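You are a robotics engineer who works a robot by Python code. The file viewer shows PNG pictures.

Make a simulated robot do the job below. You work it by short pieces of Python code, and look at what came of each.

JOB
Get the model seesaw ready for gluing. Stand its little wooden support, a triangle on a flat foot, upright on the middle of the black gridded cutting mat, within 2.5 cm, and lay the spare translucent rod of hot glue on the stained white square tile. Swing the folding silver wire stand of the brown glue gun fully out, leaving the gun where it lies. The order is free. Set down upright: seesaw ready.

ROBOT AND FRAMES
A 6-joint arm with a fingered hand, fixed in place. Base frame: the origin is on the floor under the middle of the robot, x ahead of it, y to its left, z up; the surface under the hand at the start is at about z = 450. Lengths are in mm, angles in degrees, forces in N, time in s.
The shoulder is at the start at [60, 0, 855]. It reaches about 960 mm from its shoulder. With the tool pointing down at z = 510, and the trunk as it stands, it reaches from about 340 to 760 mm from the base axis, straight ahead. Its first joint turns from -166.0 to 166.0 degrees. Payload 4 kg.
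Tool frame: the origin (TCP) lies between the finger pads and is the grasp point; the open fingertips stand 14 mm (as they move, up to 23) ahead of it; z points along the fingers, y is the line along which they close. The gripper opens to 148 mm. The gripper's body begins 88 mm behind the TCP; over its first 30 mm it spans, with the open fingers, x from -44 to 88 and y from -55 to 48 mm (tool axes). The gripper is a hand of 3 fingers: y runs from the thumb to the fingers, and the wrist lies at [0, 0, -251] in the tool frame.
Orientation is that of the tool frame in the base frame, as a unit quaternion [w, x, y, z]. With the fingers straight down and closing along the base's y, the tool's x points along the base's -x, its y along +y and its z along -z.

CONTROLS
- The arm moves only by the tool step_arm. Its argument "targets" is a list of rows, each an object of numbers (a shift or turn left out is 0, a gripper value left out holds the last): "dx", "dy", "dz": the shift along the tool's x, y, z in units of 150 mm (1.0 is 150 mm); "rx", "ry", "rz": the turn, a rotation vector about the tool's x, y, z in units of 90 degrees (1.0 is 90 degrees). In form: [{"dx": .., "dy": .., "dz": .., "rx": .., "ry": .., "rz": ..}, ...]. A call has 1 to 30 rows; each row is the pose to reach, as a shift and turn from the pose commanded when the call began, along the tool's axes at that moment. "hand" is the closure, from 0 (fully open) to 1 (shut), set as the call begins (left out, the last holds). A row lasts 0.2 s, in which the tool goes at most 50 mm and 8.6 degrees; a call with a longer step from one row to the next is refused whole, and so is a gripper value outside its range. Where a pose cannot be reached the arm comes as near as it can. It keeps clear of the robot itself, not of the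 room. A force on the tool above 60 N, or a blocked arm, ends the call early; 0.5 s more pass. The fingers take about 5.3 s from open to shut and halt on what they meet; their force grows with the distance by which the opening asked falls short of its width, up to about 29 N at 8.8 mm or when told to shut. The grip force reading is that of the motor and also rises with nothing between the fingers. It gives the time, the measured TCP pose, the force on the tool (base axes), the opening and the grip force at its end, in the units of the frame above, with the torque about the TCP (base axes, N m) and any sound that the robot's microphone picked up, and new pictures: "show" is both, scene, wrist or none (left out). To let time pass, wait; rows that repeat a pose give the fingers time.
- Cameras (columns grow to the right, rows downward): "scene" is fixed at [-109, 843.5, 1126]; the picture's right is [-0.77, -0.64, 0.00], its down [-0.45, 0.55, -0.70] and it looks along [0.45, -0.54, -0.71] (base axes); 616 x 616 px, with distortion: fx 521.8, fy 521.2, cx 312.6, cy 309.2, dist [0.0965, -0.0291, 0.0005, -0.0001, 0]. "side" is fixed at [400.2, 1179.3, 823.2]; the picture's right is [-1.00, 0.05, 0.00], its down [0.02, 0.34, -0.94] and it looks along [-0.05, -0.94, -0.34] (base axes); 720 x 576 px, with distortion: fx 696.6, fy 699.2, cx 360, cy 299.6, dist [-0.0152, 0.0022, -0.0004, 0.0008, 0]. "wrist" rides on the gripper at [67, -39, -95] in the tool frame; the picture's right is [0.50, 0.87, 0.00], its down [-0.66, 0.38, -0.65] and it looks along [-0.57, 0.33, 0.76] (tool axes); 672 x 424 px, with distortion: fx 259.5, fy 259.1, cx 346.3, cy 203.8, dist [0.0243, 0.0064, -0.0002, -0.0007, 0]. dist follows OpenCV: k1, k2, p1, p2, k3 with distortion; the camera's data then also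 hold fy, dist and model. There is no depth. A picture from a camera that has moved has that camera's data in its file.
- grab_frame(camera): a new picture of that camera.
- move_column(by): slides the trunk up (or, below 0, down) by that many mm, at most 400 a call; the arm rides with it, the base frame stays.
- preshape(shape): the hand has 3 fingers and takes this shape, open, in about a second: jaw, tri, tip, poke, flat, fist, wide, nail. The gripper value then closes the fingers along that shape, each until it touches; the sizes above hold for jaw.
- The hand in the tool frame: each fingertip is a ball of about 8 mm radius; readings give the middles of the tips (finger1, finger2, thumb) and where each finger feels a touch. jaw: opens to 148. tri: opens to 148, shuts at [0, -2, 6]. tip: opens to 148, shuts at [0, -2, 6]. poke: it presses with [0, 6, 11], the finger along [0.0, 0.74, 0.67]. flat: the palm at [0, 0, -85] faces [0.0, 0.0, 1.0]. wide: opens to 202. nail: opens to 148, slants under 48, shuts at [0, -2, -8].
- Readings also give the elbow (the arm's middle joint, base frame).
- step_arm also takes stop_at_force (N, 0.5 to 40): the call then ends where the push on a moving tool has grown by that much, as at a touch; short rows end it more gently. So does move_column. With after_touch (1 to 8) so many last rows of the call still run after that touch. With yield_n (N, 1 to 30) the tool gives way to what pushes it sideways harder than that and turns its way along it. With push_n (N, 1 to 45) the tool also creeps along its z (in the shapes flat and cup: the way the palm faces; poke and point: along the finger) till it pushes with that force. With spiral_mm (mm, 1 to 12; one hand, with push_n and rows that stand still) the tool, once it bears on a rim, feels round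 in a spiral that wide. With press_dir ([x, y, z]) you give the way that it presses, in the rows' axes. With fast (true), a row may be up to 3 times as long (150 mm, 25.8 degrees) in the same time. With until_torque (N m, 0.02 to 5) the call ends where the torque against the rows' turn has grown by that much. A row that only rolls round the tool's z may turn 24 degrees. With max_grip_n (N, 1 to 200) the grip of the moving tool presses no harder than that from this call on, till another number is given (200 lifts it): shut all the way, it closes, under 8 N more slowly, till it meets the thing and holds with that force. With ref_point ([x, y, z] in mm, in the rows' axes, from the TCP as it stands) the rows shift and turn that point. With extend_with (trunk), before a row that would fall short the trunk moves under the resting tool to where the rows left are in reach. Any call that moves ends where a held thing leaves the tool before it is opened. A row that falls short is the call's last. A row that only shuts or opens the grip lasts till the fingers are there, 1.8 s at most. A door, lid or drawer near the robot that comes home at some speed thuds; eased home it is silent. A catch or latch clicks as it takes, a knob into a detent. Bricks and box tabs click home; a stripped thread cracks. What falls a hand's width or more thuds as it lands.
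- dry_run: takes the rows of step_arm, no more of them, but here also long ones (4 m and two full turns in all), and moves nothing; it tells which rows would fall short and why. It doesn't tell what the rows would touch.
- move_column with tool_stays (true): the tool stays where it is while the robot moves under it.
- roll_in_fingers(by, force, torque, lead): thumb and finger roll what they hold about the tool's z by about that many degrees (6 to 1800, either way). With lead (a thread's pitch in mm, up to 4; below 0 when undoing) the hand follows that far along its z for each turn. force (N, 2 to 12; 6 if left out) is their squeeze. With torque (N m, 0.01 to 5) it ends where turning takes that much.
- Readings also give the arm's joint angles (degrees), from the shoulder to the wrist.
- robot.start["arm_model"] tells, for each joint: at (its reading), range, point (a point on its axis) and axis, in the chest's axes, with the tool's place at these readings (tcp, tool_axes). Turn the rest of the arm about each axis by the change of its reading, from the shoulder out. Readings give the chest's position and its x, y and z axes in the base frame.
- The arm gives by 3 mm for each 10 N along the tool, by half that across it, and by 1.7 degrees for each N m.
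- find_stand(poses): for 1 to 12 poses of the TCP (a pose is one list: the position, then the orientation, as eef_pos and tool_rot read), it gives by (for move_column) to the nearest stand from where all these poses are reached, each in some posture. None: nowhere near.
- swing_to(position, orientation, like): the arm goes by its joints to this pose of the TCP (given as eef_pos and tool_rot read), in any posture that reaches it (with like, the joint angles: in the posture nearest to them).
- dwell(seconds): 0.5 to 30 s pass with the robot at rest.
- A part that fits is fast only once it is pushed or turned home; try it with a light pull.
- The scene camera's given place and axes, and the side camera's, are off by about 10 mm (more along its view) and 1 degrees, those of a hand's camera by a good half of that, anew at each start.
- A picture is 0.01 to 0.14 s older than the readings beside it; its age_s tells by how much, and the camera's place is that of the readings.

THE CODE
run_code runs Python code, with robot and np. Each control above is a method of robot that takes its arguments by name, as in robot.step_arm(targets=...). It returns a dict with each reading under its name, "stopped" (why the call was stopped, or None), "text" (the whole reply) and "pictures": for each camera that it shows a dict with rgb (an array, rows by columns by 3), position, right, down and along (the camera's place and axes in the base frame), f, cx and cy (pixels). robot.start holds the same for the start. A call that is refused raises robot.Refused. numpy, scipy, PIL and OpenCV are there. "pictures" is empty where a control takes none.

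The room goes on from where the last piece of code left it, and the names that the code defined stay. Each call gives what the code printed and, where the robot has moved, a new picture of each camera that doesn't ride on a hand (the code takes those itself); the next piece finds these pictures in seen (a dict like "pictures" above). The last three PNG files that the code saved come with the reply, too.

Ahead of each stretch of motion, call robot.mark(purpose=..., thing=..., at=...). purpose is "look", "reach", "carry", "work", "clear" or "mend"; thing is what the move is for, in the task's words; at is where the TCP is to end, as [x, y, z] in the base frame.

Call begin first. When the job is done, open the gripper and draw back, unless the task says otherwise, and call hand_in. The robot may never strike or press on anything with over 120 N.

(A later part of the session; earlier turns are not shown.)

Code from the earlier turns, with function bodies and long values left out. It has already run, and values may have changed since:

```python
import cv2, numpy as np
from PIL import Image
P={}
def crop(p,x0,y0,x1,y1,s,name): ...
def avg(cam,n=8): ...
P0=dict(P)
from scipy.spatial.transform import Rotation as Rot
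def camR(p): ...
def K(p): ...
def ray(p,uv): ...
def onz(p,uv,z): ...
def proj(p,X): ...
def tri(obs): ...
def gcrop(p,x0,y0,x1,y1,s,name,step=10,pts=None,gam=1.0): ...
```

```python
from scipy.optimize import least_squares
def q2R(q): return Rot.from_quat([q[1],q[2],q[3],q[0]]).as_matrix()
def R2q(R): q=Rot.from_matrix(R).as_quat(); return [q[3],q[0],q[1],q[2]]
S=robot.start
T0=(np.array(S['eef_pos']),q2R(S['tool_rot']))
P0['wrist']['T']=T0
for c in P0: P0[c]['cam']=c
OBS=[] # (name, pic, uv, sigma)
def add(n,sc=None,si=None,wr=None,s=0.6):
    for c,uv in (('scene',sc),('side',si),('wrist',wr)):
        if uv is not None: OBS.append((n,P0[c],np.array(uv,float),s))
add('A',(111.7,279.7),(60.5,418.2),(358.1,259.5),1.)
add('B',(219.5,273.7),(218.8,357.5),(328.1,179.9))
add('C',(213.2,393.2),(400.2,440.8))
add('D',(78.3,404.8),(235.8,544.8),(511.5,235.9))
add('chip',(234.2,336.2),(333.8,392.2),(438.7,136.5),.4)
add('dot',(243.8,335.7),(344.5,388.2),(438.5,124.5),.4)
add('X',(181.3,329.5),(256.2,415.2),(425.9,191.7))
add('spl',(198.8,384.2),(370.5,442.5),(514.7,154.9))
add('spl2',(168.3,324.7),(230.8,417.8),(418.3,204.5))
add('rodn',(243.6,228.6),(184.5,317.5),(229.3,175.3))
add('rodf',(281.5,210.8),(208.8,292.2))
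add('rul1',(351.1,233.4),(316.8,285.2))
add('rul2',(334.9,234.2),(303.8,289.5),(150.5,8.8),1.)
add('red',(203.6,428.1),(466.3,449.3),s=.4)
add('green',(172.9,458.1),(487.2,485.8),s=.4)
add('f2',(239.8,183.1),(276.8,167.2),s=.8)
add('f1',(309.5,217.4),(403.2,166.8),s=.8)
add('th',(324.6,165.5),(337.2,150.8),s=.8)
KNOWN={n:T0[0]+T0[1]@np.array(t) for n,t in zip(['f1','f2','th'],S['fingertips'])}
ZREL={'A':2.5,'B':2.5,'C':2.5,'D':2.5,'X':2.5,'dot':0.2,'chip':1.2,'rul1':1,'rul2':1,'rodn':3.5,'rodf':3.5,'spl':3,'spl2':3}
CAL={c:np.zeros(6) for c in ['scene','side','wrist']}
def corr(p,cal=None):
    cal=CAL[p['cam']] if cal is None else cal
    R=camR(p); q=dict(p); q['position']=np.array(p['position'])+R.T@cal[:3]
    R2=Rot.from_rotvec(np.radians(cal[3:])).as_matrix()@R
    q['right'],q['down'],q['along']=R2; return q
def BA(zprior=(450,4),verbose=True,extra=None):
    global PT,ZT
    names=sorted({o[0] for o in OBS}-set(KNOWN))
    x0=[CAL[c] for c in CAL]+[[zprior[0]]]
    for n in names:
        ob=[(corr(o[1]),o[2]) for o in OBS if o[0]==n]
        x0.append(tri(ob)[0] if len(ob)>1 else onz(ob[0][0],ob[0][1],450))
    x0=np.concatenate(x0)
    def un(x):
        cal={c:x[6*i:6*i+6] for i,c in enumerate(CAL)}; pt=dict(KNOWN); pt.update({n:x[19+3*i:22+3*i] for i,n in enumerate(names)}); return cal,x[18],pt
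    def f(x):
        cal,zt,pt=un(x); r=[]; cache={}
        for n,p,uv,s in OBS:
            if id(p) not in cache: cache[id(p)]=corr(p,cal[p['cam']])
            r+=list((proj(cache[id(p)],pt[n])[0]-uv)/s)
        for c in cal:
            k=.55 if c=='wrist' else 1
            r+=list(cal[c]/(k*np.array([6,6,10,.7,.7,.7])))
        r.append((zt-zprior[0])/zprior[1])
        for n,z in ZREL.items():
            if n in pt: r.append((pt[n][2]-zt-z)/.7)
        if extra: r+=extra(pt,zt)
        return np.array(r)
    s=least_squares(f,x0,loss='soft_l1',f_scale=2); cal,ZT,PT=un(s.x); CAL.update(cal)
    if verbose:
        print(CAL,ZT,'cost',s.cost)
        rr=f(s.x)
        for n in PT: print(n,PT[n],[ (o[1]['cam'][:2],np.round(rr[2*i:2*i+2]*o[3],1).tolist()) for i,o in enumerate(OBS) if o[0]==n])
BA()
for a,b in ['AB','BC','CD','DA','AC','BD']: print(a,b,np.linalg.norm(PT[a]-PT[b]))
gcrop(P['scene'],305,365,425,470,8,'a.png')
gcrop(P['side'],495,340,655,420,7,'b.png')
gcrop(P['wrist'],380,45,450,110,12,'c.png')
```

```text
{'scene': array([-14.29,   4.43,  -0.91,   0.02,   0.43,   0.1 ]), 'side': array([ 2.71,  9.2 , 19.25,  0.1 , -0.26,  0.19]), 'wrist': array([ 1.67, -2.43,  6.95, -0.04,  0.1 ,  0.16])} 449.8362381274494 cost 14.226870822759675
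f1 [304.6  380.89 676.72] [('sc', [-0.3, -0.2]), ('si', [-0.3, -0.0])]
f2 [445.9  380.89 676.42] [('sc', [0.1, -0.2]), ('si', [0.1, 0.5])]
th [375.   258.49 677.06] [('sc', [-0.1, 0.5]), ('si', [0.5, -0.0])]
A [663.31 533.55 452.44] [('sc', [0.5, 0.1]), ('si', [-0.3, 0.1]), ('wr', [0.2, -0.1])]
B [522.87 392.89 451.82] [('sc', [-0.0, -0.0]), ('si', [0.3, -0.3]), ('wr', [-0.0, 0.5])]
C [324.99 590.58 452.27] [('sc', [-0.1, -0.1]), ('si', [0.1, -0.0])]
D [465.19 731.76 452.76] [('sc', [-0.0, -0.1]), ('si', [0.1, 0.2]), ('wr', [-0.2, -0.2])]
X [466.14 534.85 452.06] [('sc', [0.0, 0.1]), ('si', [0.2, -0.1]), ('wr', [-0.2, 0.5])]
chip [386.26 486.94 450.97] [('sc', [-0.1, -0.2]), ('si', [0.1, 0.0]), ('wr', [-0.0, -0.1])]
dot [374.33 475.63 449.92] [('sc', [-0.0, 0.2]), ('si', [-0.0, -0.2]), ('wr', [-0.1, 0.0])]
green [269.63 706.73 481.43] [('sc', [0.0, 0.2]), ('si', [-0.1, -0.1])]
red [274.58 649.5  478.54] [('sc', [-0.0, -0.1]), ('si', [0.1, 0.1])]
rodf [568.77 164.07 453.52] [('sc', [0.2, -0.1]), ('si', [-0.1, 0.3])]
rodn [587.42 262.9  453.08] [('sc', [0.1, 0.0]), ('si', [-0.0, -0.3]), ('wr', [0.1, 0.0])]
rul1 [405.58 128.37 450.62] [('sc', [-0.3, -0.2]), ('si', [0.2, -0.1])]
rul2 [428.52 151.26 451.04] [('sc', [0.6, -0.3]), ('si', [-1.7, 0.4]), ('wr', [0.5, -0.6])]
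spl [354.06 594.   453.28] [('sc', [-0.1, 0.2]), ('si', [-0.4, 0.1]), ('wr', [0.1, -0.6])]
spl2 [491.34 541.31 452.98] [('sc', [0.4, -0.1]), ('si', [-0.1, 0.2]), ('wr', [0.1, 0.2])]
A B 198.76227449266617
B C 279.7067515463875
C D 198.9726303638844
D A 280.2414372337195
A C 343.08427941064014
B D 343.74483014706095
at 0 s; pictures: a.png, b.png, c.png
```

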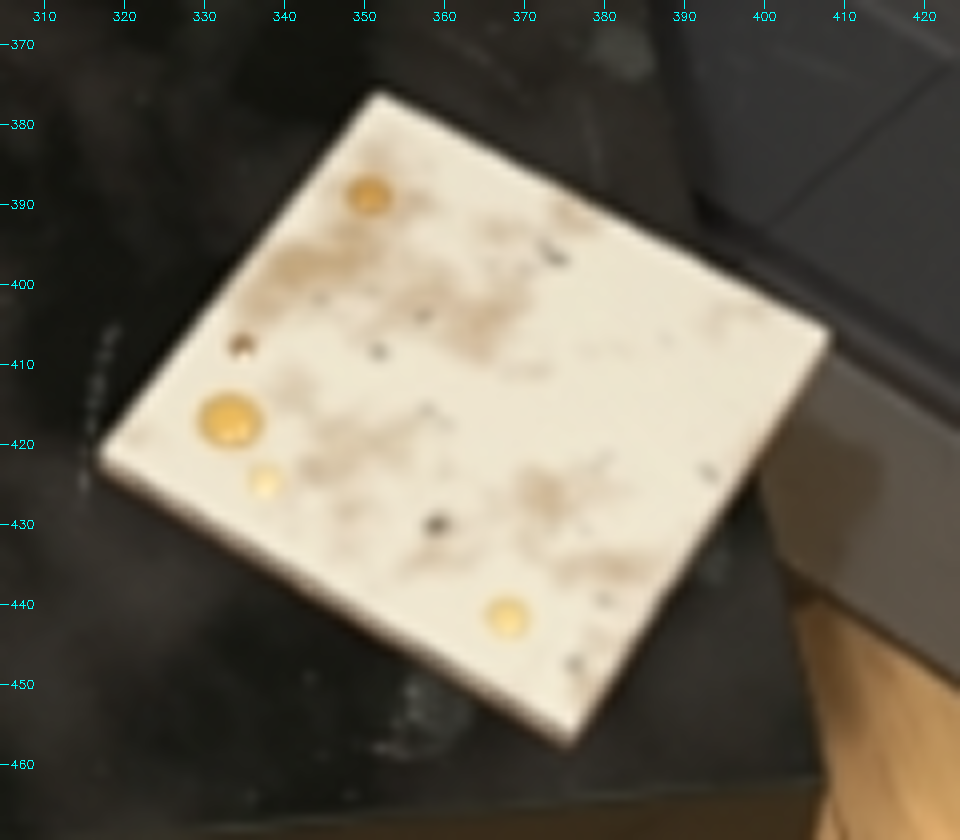

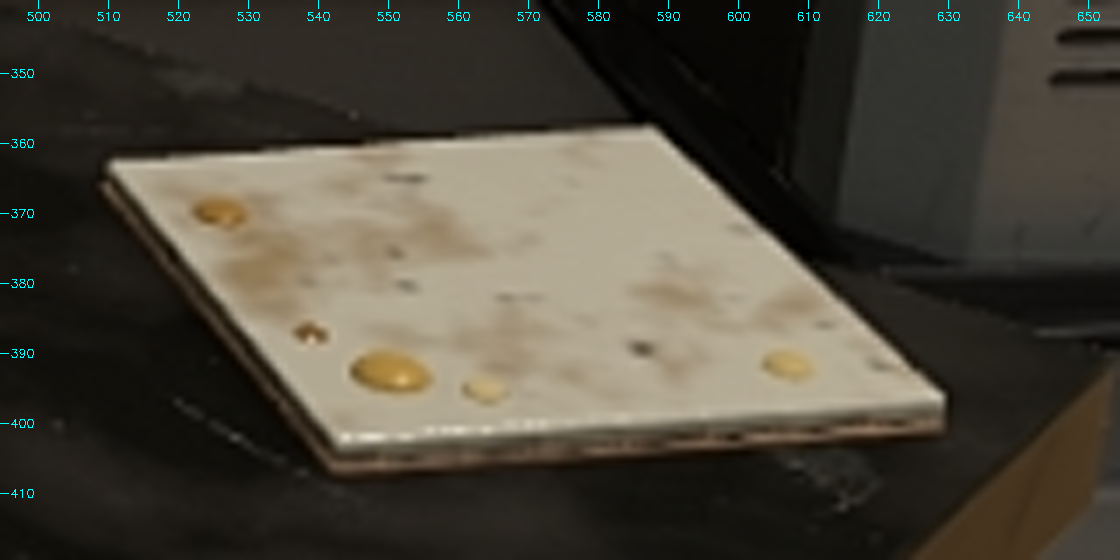

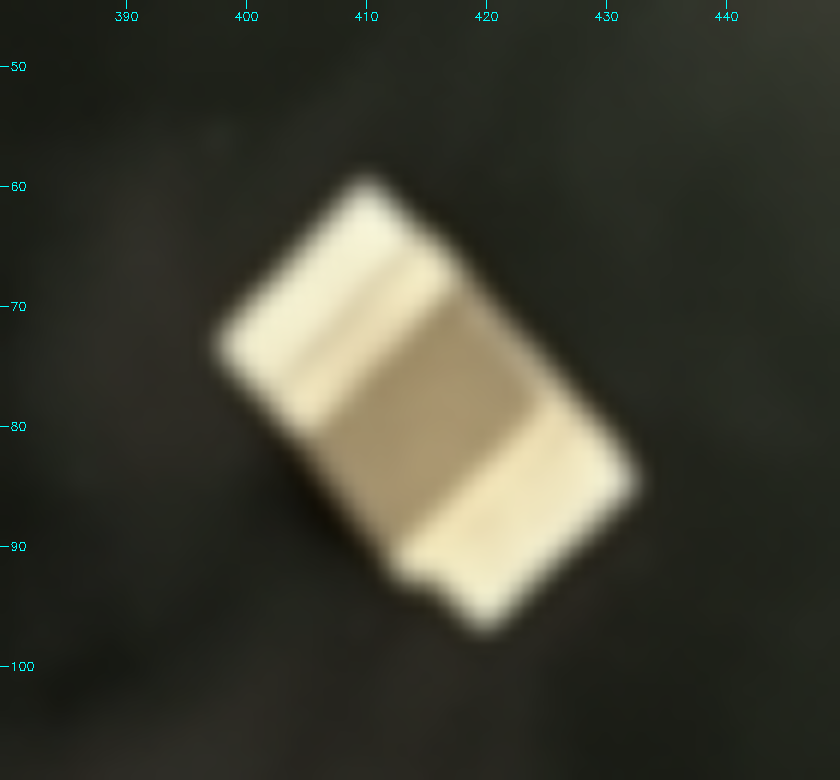

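```python
def px(x0,y0,s,X,Y): return (x0+X/s-.5,y0+Y/s-.5)
a=lambda X,Y:px(305,365,8,X,Y); b=lambda X,Y:px(495,340,7,X,Y)
add('t1',a(378,91),b(107,162)); add('t2',a(833,335),b(653,125)); add('t3',a(572,738),b(945,396)); add('t4',a(97,455),b(337,442))
add('tspot',a(437,524),b(641,348),s=.4); add('tspot2',a(378,351),b(406,285),s=.4); add('tblob',a(370,196),b(220,211))
def ex(pt,zt): return [(np.linalg.norm(pt[a]-pt[b])-L)/.7 for a,b,L in [('A','B',200),('C','D',200),('B','C',280),('D','A',280)]]
BA(extra=ex,verbose=False)
print(CAL,ZT)
for n in ['A','B','C','D','t1','t2','t3','t4','tspot','tblob','rodn','rodf','red','green']: print(n,PT[n])
sc,si,wr=[corr(P0[c]) for c in ['scene','side','wrist']]
a=lambda X,Y:px(220,280,9,X,Y); b=lambda X,Y:px(320,330,9,X,Y); c=lambda X,Y:px(380,45,12,X,Y)
print('foot +x+y',tri([(sc,a(434,408)),(si,b(333,350)),(wr,c(486,633))]))
print('foot -x+y',tri([(sc,a(493,465)),(si,b(468,355)),(wr,c(641,482))]))
print('foot -x-y',tri([(sc,a(655,361)),(si,b(496,240)),(wr,c(367,174))]))
print('foot +x-y',tri([(sc,a(597,310)),(wr,c(212,346))]))
print('ridge +x',tri([(sc,a(508,287)),(si,b(345,160)),(wr,c(392,572))]))
print('ridge -x',tri([(sc,a(566,338)),(si,b(484,168)),(wr,c(555,400))]))
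a=lambda X,Y:px(125,410,15,X,Y); b=lambda X,Y:px(340,430,6,X,Y)
print('pivot',tri([(sc,a(938,270)),(si,b(659,182))]))
print('bend',tri([(sc,a(810,305)),(si,b(616,218))]))
print('sleeve',tri([(sc,a(585,455)),(si,b(619,303))]))
print('end',tri([(sc,a(415,570)),(si,b(627,398))]))
print('trig end',tri([(sc,a(170,365)),(si,b(305,455))]))
a=lambda X,Y:px(60,400,7,X,Y)
print('nozzle',tri([(sc,a(1100,118)),(si,b(668,88))]))
print('rear hole',tri([(sc,a(625,712)),(si,b(1093,709))]))
print('switch',tri([(sc,a(812,303)),(si,b(750,255))]))
print('cord',tri([(sc,a(185,405)),(si,b(150,815))]))
print('grip corner',tri([(sc,a(487,425)),(si,b(584,556))]),tri([(sc,a(232,342)),(si,b(180,680))]))
```

```text
{'scene': array([-13.19,   3.76,  -2.53,   0.09,   0.49,   0.12]), 'side': array([ 2.14,  9.17, 16.91,  0.13, -0.31,  0.24]), 'wrist': array([ 1.87, -2.78,  7.05, -0.  ,  0.09,  0.15])} 449.25056601507066
A [663.81 534.89 451.92]
B [522.99 393.15 451.21]
C [324.73 590.89 451.62]
D [465.52 732.73 452.15]
t1 [176.97 429.63 454.5 ]
t2 [ 78.12 418.97 453.83]
t3 [ 68.69 518.38 454.03]
t4 [167.49 529.13 454.9 ]
tspot [110.55 500.73 454.62]
tblob [163.31 450.73 455.04]
rodn [587.69 263.12 452.46]
rodf [568.9  164.44 452.95]
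red [274.23 650.04 478.02]
green [269.26 707.38 480.89]
foot +x+y (array([359.  , 432.  , 451.62]), [0.2, 0.4, 0.5])
foot -x+y (array([340.89, 435.3 , 451.63]), [0.9, 0.7, 0.3])
foot -x-y (array([334.3 , 395.59, 450.65]), [0.8, 0.7, 0.6])
foot +x-y (array([352.13, 392.28, 451.62]), [0.0, 0.0])
ridge +x (array([356.38, 412.7 , 470.66]), [0.8, 0.7, 0.4])
ridge -x (array([338.15, 415.8 , 470.7 ]), [0.9, 0.8, 0.4])
pivot (array([292.18, 664.56, 478.02]), [0.6, 0.6])
bend (array([299.33, 673.97, 477.92]), [0.1, 0.1])
sleeve (array([302.47, 697.1 , 479.64]), [0.7, 0.7])
end (array([305.  , 714.37, 478.05]), [0.4, 0.4])
trig end (array([346.29, 713.03, 469.1 ]), [0.3, 0.3])
nozzle (array([281.82, 620.81, 465.09]), [0.1, 0.1])
rear hole (array([255.02, 761.21, 465.03]), [0.1, 0.1])
switch (array([283.98, 690.72, 482.61]), [0.2, 0.2])
cord (array([370.34, 776.24, 466.66]), [0.4, 0.4])
grip corner (array([314.99, 744.53, 476.6 ]), [0.2, 0.2]) (array([366.72, 764.87, 477.17]), [0.3, 0.3])
at 0 s; pictures: none, as the robot has not moved
```

```python
from scipy.spatial.transform import Slerp
from scipy.interpolate import PchipInterpolator
RD=np.array([[-1,0,0],[0,1,0],[0,0,-1.]])
def Rz(a): return Rot.from_euler('z',a,degrees=True).as_matrix()
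def Ryaw(a): return Rz(a)@RD
last=robot.start
def pose(r=None):
    r=r or last; return np.array(r['eef_pos'],float),q2R(r['tool_rot'])
def rows_of(poses,frm=None):
    p0,R0=frm or pose(); rows=[]
    for p,R in poses:
        d=R0.T@(np.array(p)-p0)/150; rv=np.degrees(Rot.from_matrix(R0.T@R).as_rotvec())/90
        rows.append(dict(zip(['dx','dy','dz','rx','ry','rz'],map(float,list(d)+list(rv)))))
    return rows
def path(wps,vmax=38,wmax=7.5,frm=None,nmin=2,ease=True):
    wps=[frm or pose()]+[(np.array(p,float),R) for p,R in wps]
    c=[0]
    for (p,R),(q,Q) in zip(wps,wps[1:]):
        c.append(c[-1]+max(np.linalg.norm(q-p)/vmax,np.degrees(Rot.from_matrix(R.T@Q).magnitude())/wmax,1e-3))
    ip=PchipInterpolator(c,np.array([w[0] for w in wps])); sl=Slerp(c,Rot.from_matrix([w[1] for w in wps]))
    n=max(nmin,int(np.ceil(c[-1]+(1.4 if ease else 0))))
    while True:
        v=np.ones(n)
        if ease and n>=4: v[0]=v[-1]=.45; v[1]=v[-2]=.85
        s=np.minimum(np.cumsum(v)/v.sum()*c[-1],c[-1]); out=[(ip(t),sl(t).as_matrix()) for t in s]
        al=[wps[0]]+out
        if all(np.linalg.norm(a[0]-b[0])<48 and np.degrees(Rot.from_matrix(a[1].T@b[1]).magnitude())<8.3 for a,b in zip(al,al[1:])): return out
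        n+=1
def rep(r):
    print('\n'.join(l for l in r['text'].split('\n') if not l.startswith(('chest','elbow','trunk'))), '| stopped:',r['stopped'])
def run(poses,quiet=False,**kw):
    global last
    last=robot.step_arm(targets=rows_of(poses),**kw)
    if not quiet: rep(last)
    return last
def pic(cam,n=4):
    p=avg(cam,n); p['cam']=cam; p['T']=pose(); return p
def tips(r=None):
    r=r or last; p,R=pose(r); return p+np.array(r['fingertips'])@R.T
rodc=(PT['rodn']+PT['rodf'])/2; d=PT['rodn']-PT['rodf']; roda=np.degrees(np.arctan2(d[1],d[0])); print(rodc,roda)
Rr=Ryaw(roda)
pre=rodc+Rr[:,1]*4; pre[2]=505
pl=path([(pre,Rr)]); print(len(pl))
print(robot.dry_run(targets=rows_of(pl+[(pre-[0,0,55],Rr),(pre+[0,0,30],Rr),([123,474,520],Ryaw(51)),([123,474,455],Ryaw(51)),([347,414,465],Ryaw(51)),([494,563,465],Ryaw(51))]))['text'])
# top views
def ortho(p,x0,x1,y0,y1,z,s):
    xs=np.arange(x0,x1,1/s); ys=np.arange(y1,y0,-1/s); X,Y=np.meshgrid(xs,ys)
    uv=proj(p,np.c_[X.ravel(),Y.ravel(),np.full(X.size,z)]).reshape(*X.shape,2).astype(np.float32)
    a=cv2.remap(p['rgb'],uv[...,0],uv[...,1],cv2.INTER_CUBIC)
    for x in range(int(x0//10+1)*10,int(x1),10):
        u=int((x-x0)*s); cv2.line(a,(u,0),(u,6),(0,255,255),1)
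        if x%20==0: cv2.putText(a,str(x),(u-12,18),0,.4,(0,255,255),1)
    for y in range(int(y0//10+1)*10,int(y1),10):
        v=int((y1-y)*s); cv2.line(a,(0,v),(6,v),(0,255,255),1)
        if y%20==0: cv2.putText(a,str(y),(8,v+4),0,.4,(0,255,255),1)
    return a
Image.fromarray(ortho(sc,50,200,400,550,454.5,5)).save('a.png')
```

```text
[578.29 213.78 452.7 ] 79.21509725234208
12
would fall short: row 18 (row 18: the arm is stretched; short by 15.0 mm and 0.0 degrees; the last pose is in reach with the trunk moved by -150.0 mm; with extend_with the robot looks for a place from which the rows are in reach)
fingertips at the last pose, as now bent (base frame): [[418.0, 533.0, 461.0], [507.0, 643.0, 461.0], [558.0, 511.0, 461.0]]
at 0 s; pictures: scene, side, a.png
```

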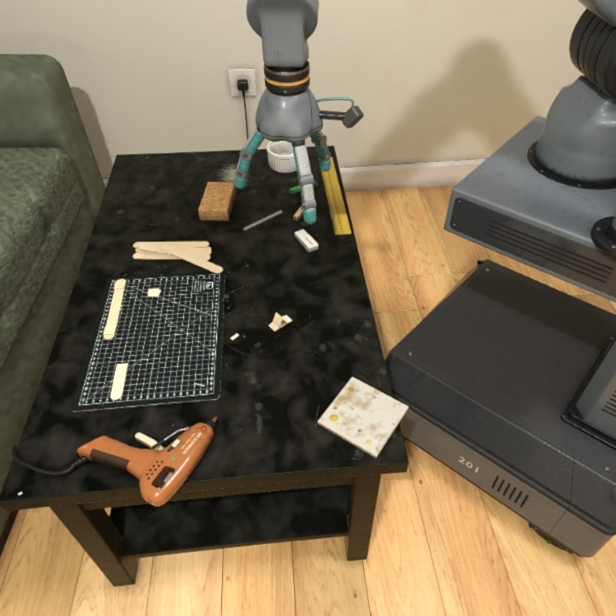

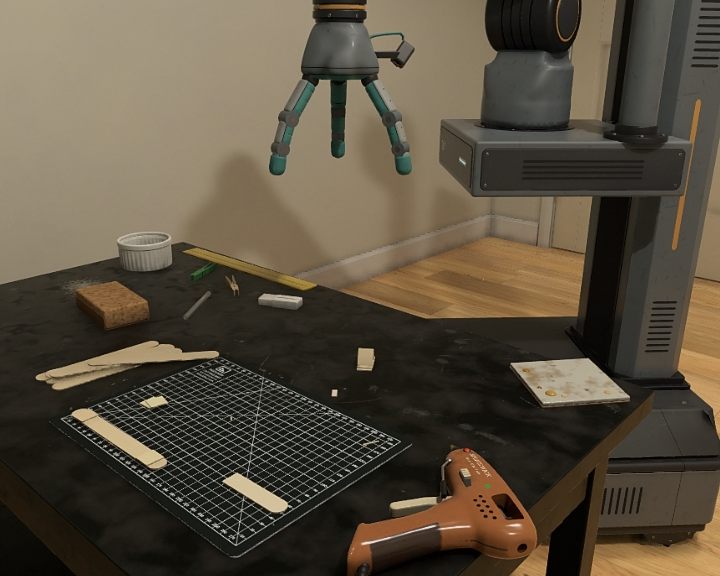

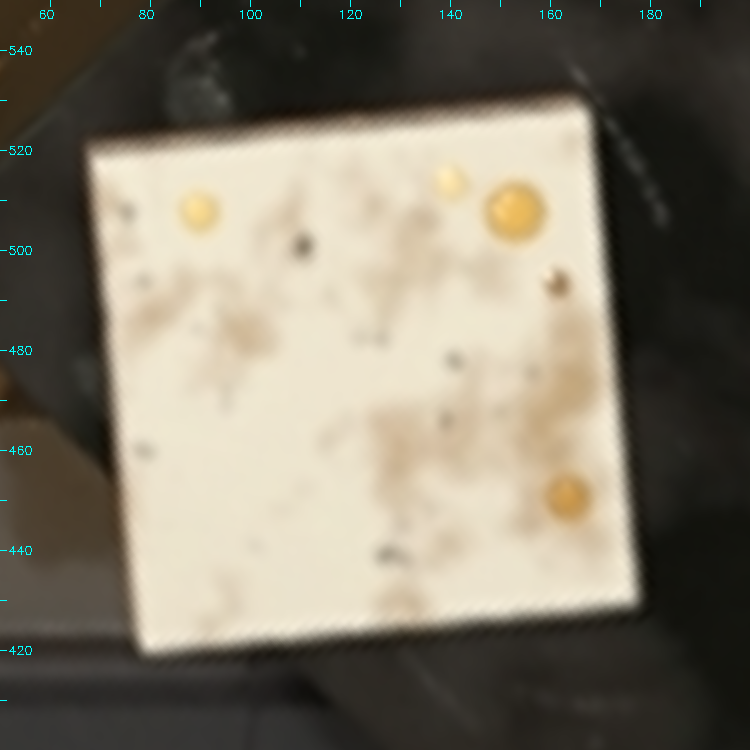

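```python
robot.mark(purpose='reach',thing='spare translucent rod of hot glue',at=[float(pre[0]),float(pre[1]),453.])
last=robot.preshape(shape='nail'); rep(last)
pre[2]=495
run(path([(pre+[-15,10,55],Ryaw(roda-6)),(pre,Rr)],vmax=24,wmax=5.5),hand=0.82)
print(tips())
W1=pic('wrist');S1=pic('side');C1=pic('scene')
gcrop(W1,0,0,672,424,2,'a.png',50,pts=proj(corr(W1),[PT['rodn'],PT['rodf'],rodc]+list(tips())))
gcrop(S1,140,200,260,330,8,'b.png',pts=proj(corr(S1),tips()))
gcrop(C1,210,130,320,240,8,'c.png',pts=proj(corr(C1),tips()))
```

```text
clock: 0.9
eef_pos: [375.7, 339.3, 683.0]
tool_rot: [0.0, 0.0, 1.0, -0.001]
ft_force: [0.4, -0.2, -0.3]
moment: [0.01, -0.01, -0.05]
grip_width: 148.0
grasp_force: 0.1
shape: nail
fingertips: [[70.6, 40.8, 6.1], [-70.7, 40.8, 6.4], [0.2, -81.6, 6.0]]
joint angles: [-47.0, 33.2, 0.0, 110.0, -11.2, 42.8, -54.1] | stopped: None
clock: 5.7
eef_pos: [576.0, 214.7, 496.8]
tool_rot: [-0.001, -0.638, 0.77, 0.0]
ft_force: [-1.0, 0.1, -0.4]
moment: [-0.02, 0.02, 0.0]
grip_width: 26.3
grasp_force: 0.0
shape: nail
fingertips: [[19.0, 10.9, -7.5], [-18.0, 10.8, -8.2], [-0.6, -21.1, -7.5]]
joint angles: [-22.6, 63.3, 0.0, 86.2, -9.1, 35.5, -155.8]
joints allow a turn about the tool's z of: [330.0, -10.0] | stopped: None
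[[561.77 198.07 504.34]
 [568.75 234.4  504.99]
 [596.86 211.38 504.27]]
at 6 s; pictures: scene, side, a.png, b.png, c.png
```

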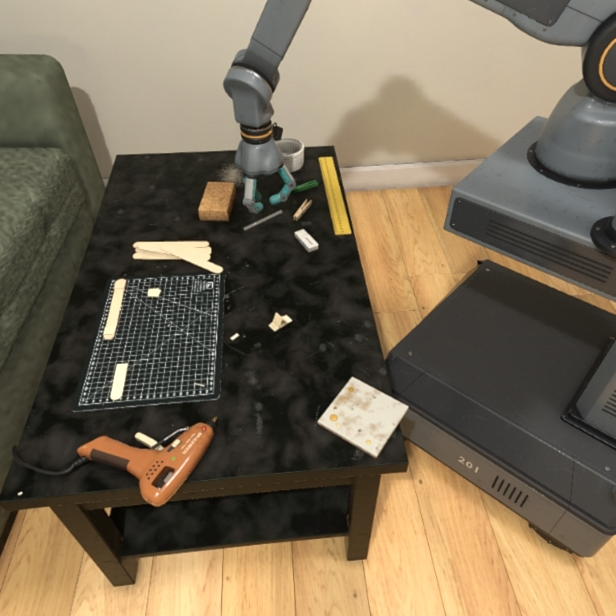

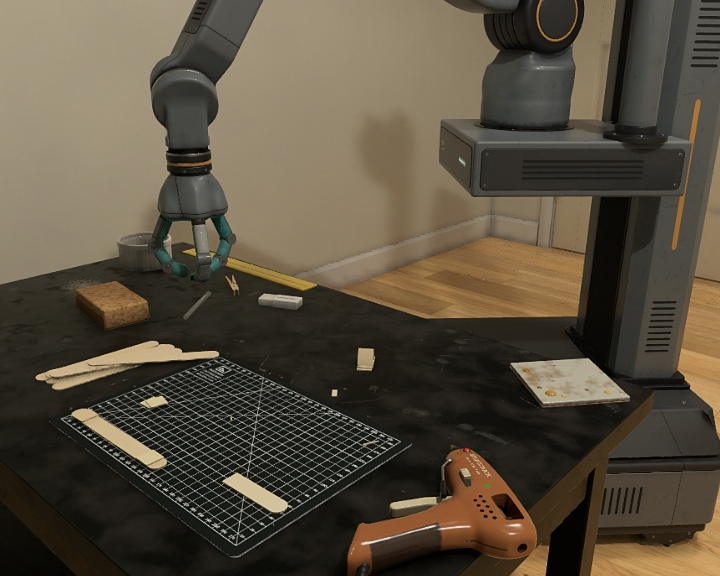

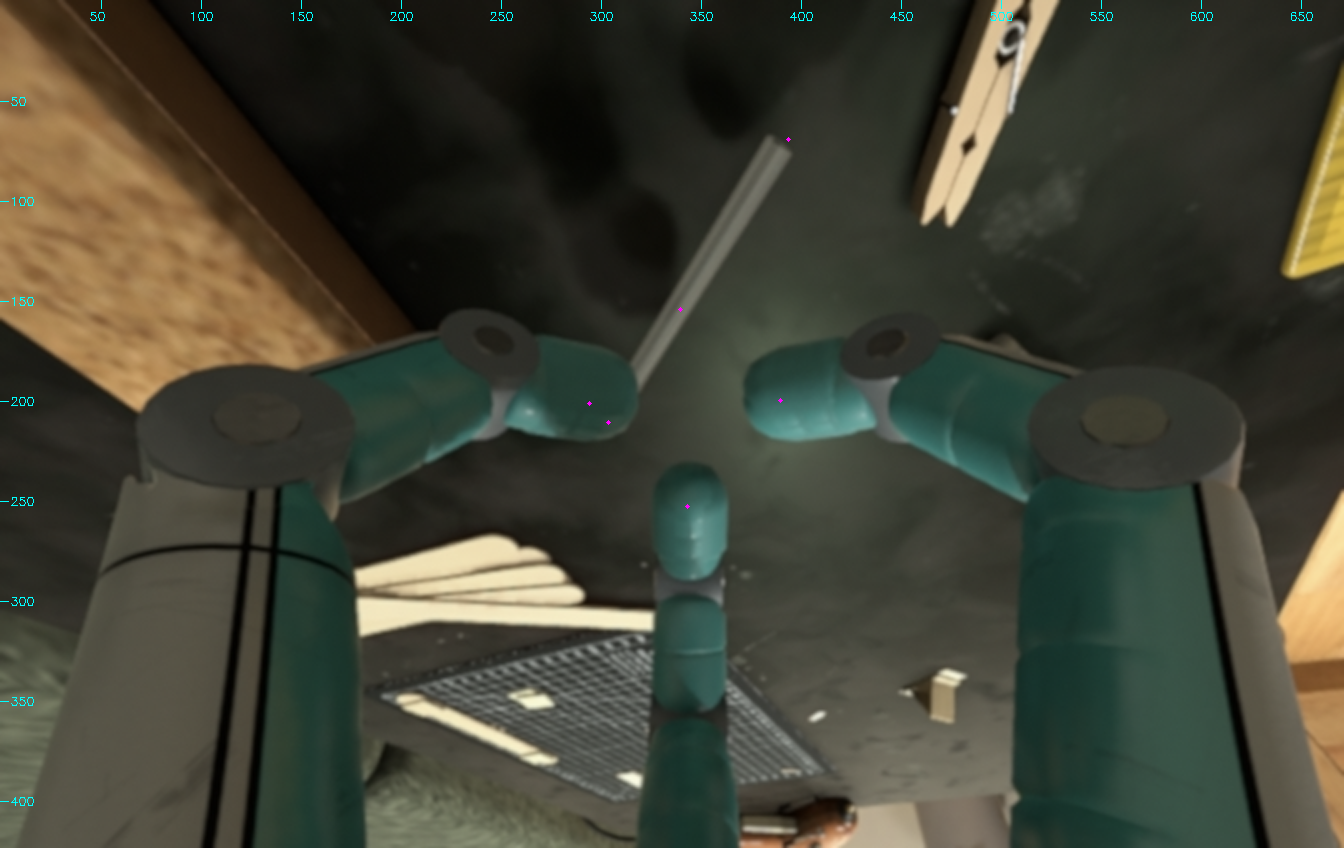

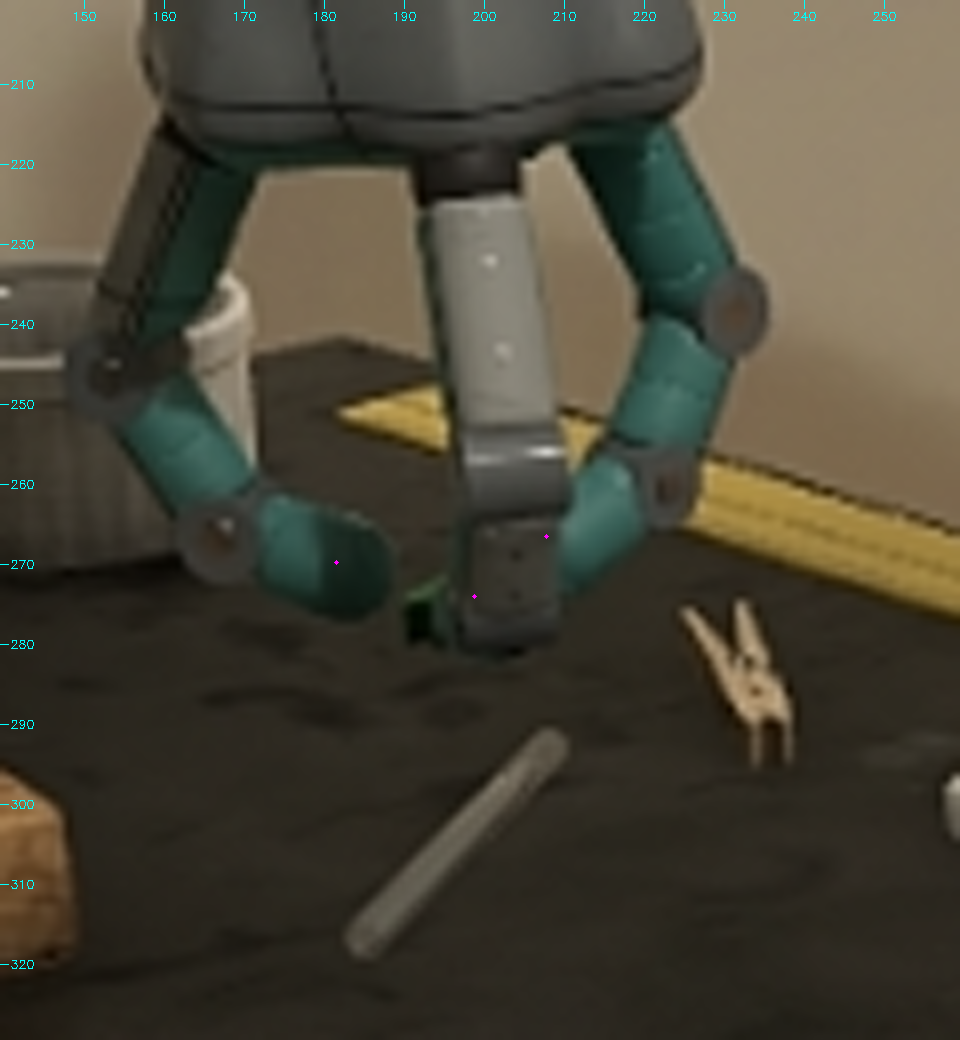

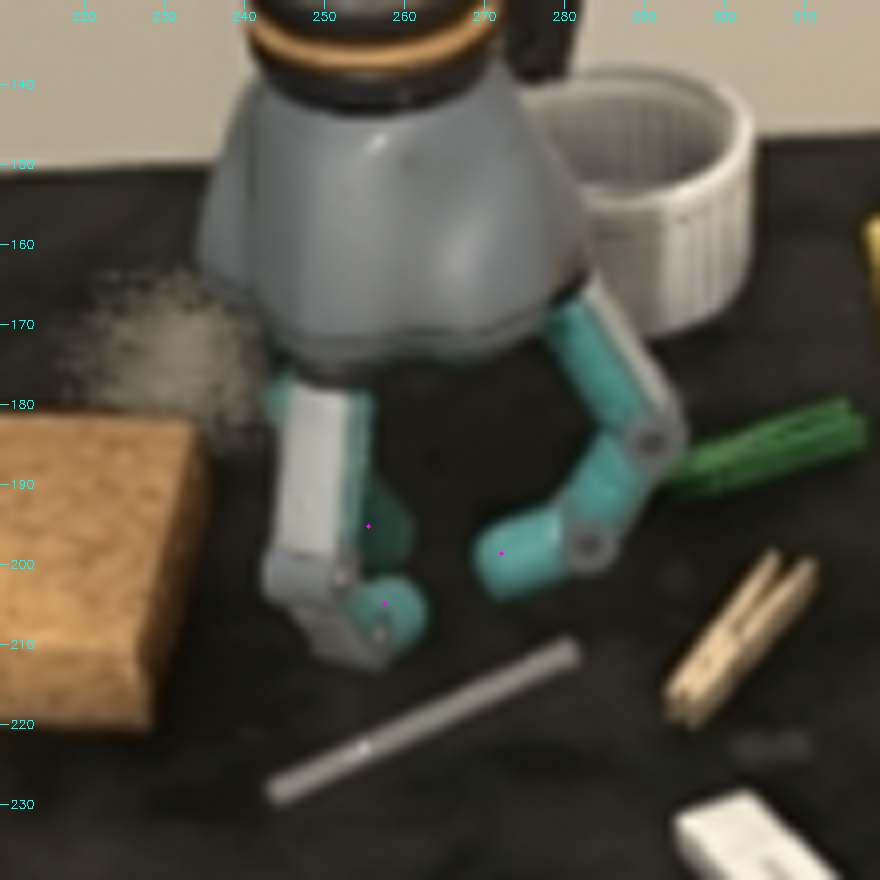

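```python
w=corr(W1)
g=W1['rgb'].astype(float).mean(2)
for v in [80,100,120,140,160,175]:
    u0=int(390-(v-72)*70/114); seg=g[v,u0-14:u0+15]; seg=np.clip(seg-(seg.max()+np.median(seg[[0,1,2,-1,-2,-3]]))/2+8,0,16)
    u=u0-14+(seg*np.arange(len(seg))).sum()/seg.sum(); X=onz(w,(u,v),453); print(u,v,X,Rr.T@(X-rodc))
print(onz(w,(389.5,72),453))
gcrop(W1,220,140,470,300,5,'a.png',pts=proj(w,tips()),gam=.7)
print(proj(W1,tips()),proj(w,tips()))
```

```text
384.6926859250154 80 [570.82 169.78 453.  ] [44.61 -0.88 -0.3 ]
372.29598445595855 100 [572.7  180.03 453.  ] [34.2  -0.82 -0.3 ]
359.9251040221914 120 [574.76 191.38 453.  ] [22.66 -0.72 -0.3 ]
347.55043227665703 140 [577.05 204.03 453.  ] [ 9.81 -0.6  -0.3 ]
335.21830985915494 160 [579.58 218.17 453.  ] [-4.56 -0.44 -0.3 ]
325.84487291849257 175 [581.74 229.94 453.  ] [-16.53  -0.36  -0.3 ]
[570.18 165.99 453.  ]
[[390.96 193.13]
 [346.69 244.36]
 [301.81 195.05]] [[389.72 199.59]
 [343.02 252.61]
 [294.43 201.35]]
at 6 s; pictures: a.png
```

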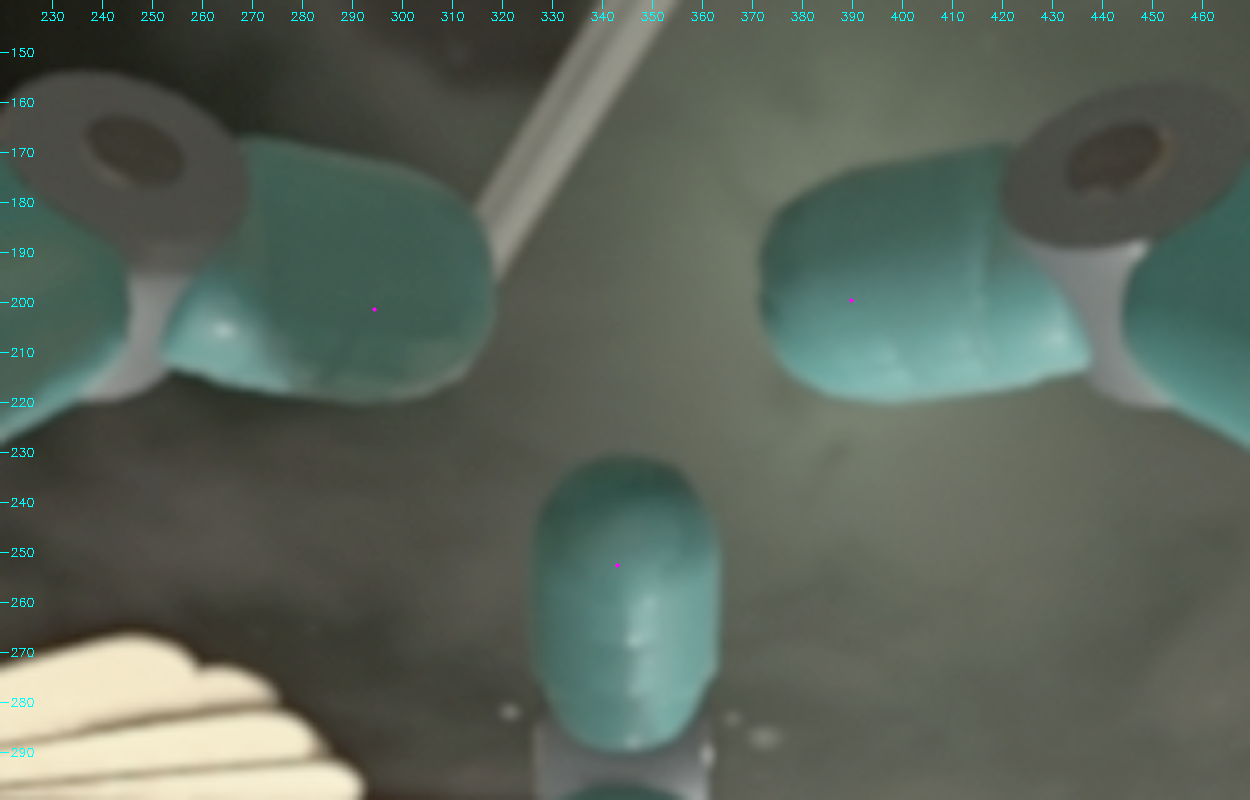

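```python
g0=np.array([574.2,214.8,456.])
robot.mark(purpose='reach',thing='spare translucent rod of hot glue',at=[574.2,214.8,451.])
run(path([(g0,Rr)],vmax=14),quiet=True); print(last['eef_pos'],last['ft_force'])
run(path([(g0-[0,0,9],Rr)],vmax=1.2,ease=False),stop_at_force=2.5)
print(tips())
W2=pic('wrist');S2=pic('side');C2=pic('scene')
gcrop(W2,200,60,500,330,4,'a.png',20,gam=.8)
gcrop(S2,140,230,260,340,8,'b.png',gam=.8)
```

```text
[573.5, 215.3, 456.1] [-0.6, 0.1, -1.2]
clock: 9.2
eef_pos: [573.0, 215.7, 449.0]
tool_rot: [0.002, -0.637, 0.771, 0.0]
ft_force: [0.6, 0.8, 0.2]
moment: [0.02, -0.01, -0.02]
grip_width: 27.0
grasp_force: 0.1
shape: nail
fingertips: [[19.1, 10.2, -7.5], [-18.8, 10.1, -8.0], [-0.6, -21.1, -7.5]]
touch: [[16.9, 10.3, -0.1], -, -]
joint angles: [-22.6, 68.8, 0.0, 84.1, -7.7, 31.2, -154.8]
joints allow a turn about the tool's z of: [320.0, -10.0]
stopped in row 8: the force on the tool changed by as much as was asked; the commanded pose now lies on the row's line, as far along as the tool got | stopped: stopped in row 8: the force on the tool changed by as much as was asked; the commanded pose now lies on the row's line, as far along as the tool got
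[[559.36 198.85 456.42]
 [566.6  236.05 457.03]
 [593.81 212.29 456.56]]
at 9 s; pictures: scene, side, a.png, b.png
```

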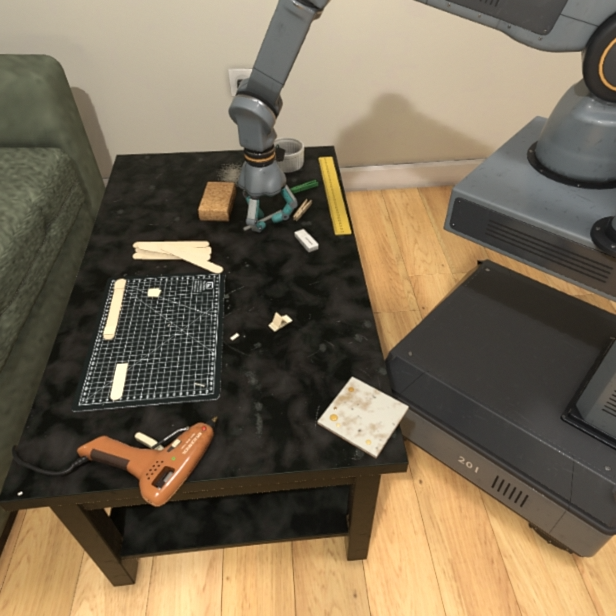

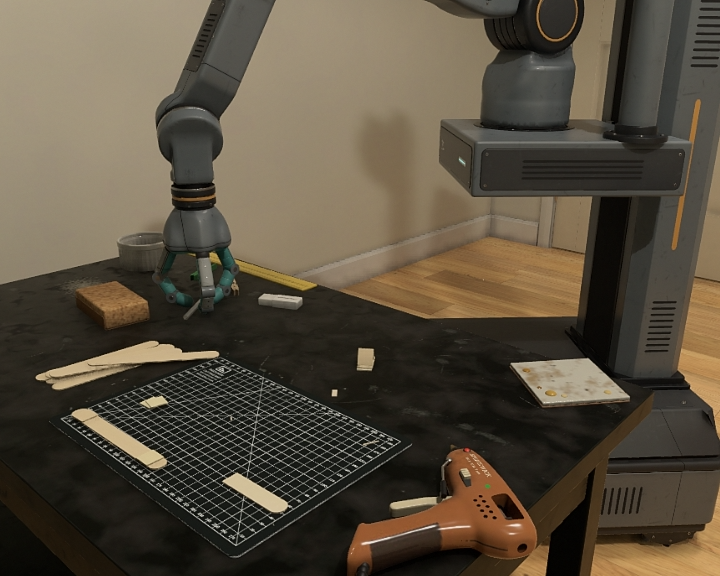

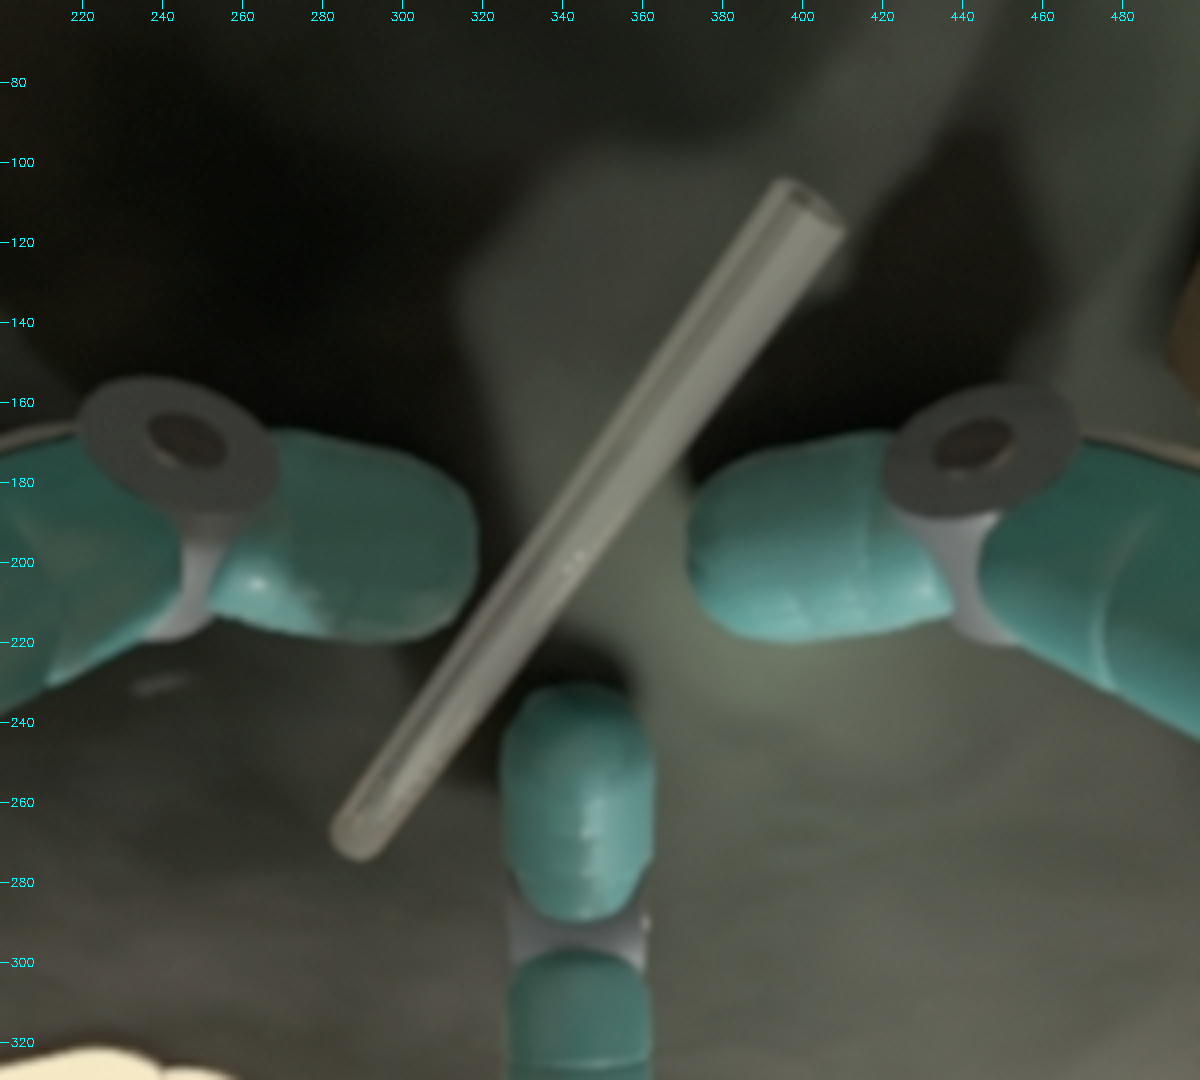

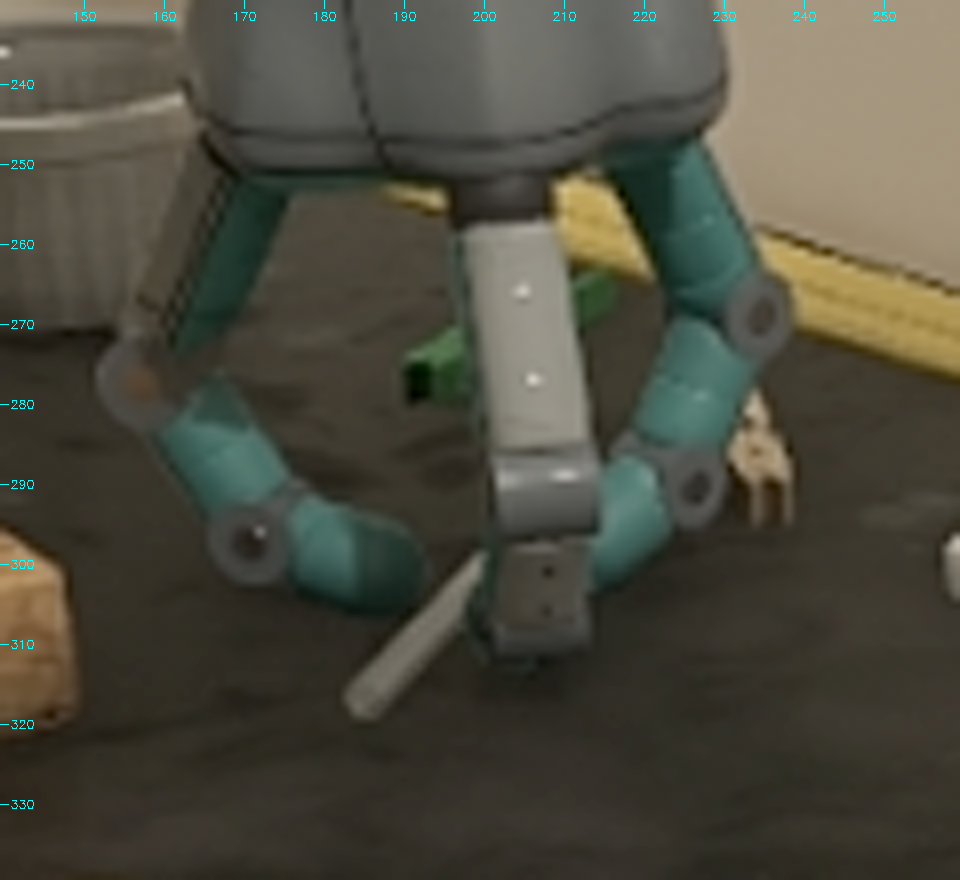

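```python
last=robot.step_arm(targets=[{'dz':0}]*5,hand=1.0,max_grip_n=5,push_n=3); rep(last)
W3=pic('wrist');S3=pic('side')
gcrop(W3,200,60,500,330,4,'a.png',20,gam=.8)
gcrop(S3,140,230,260,340,8,'b.png',gam=.8)
```

```text
clock: 11.5
eef_pos: [573.5, 215.8, 449.4]
tool_rot: [0.002, -0.637, 0.771, 0.0]
ft_force: [-0.3, -0.1, 2.1]
mean force: [-0.61, 0.33, 3.25]
moment: [0.05, -0.03, 0.0]
grip_width: 4.6
grasp_force: 5.3
shape: nail
fingertips: [[7.4, 3.7, -7.5], [-6.0, 3.6, -8.1], [0.8, -13.1, -8.3]]
touch: [[2.3, 2.2, -4.8], [-2.9, 1.4, -4.0], [-0.2, -8.6, -5.1]]
joint angles: [-22.6, 68.8, 0.0, 84.0, -7.7, 31.3, -154.8]
joints allow a turn about the tool's z of: [320.0, -10.0] | stopped: None
at 12 s; pictures: scene, side, a.png, b.png
```

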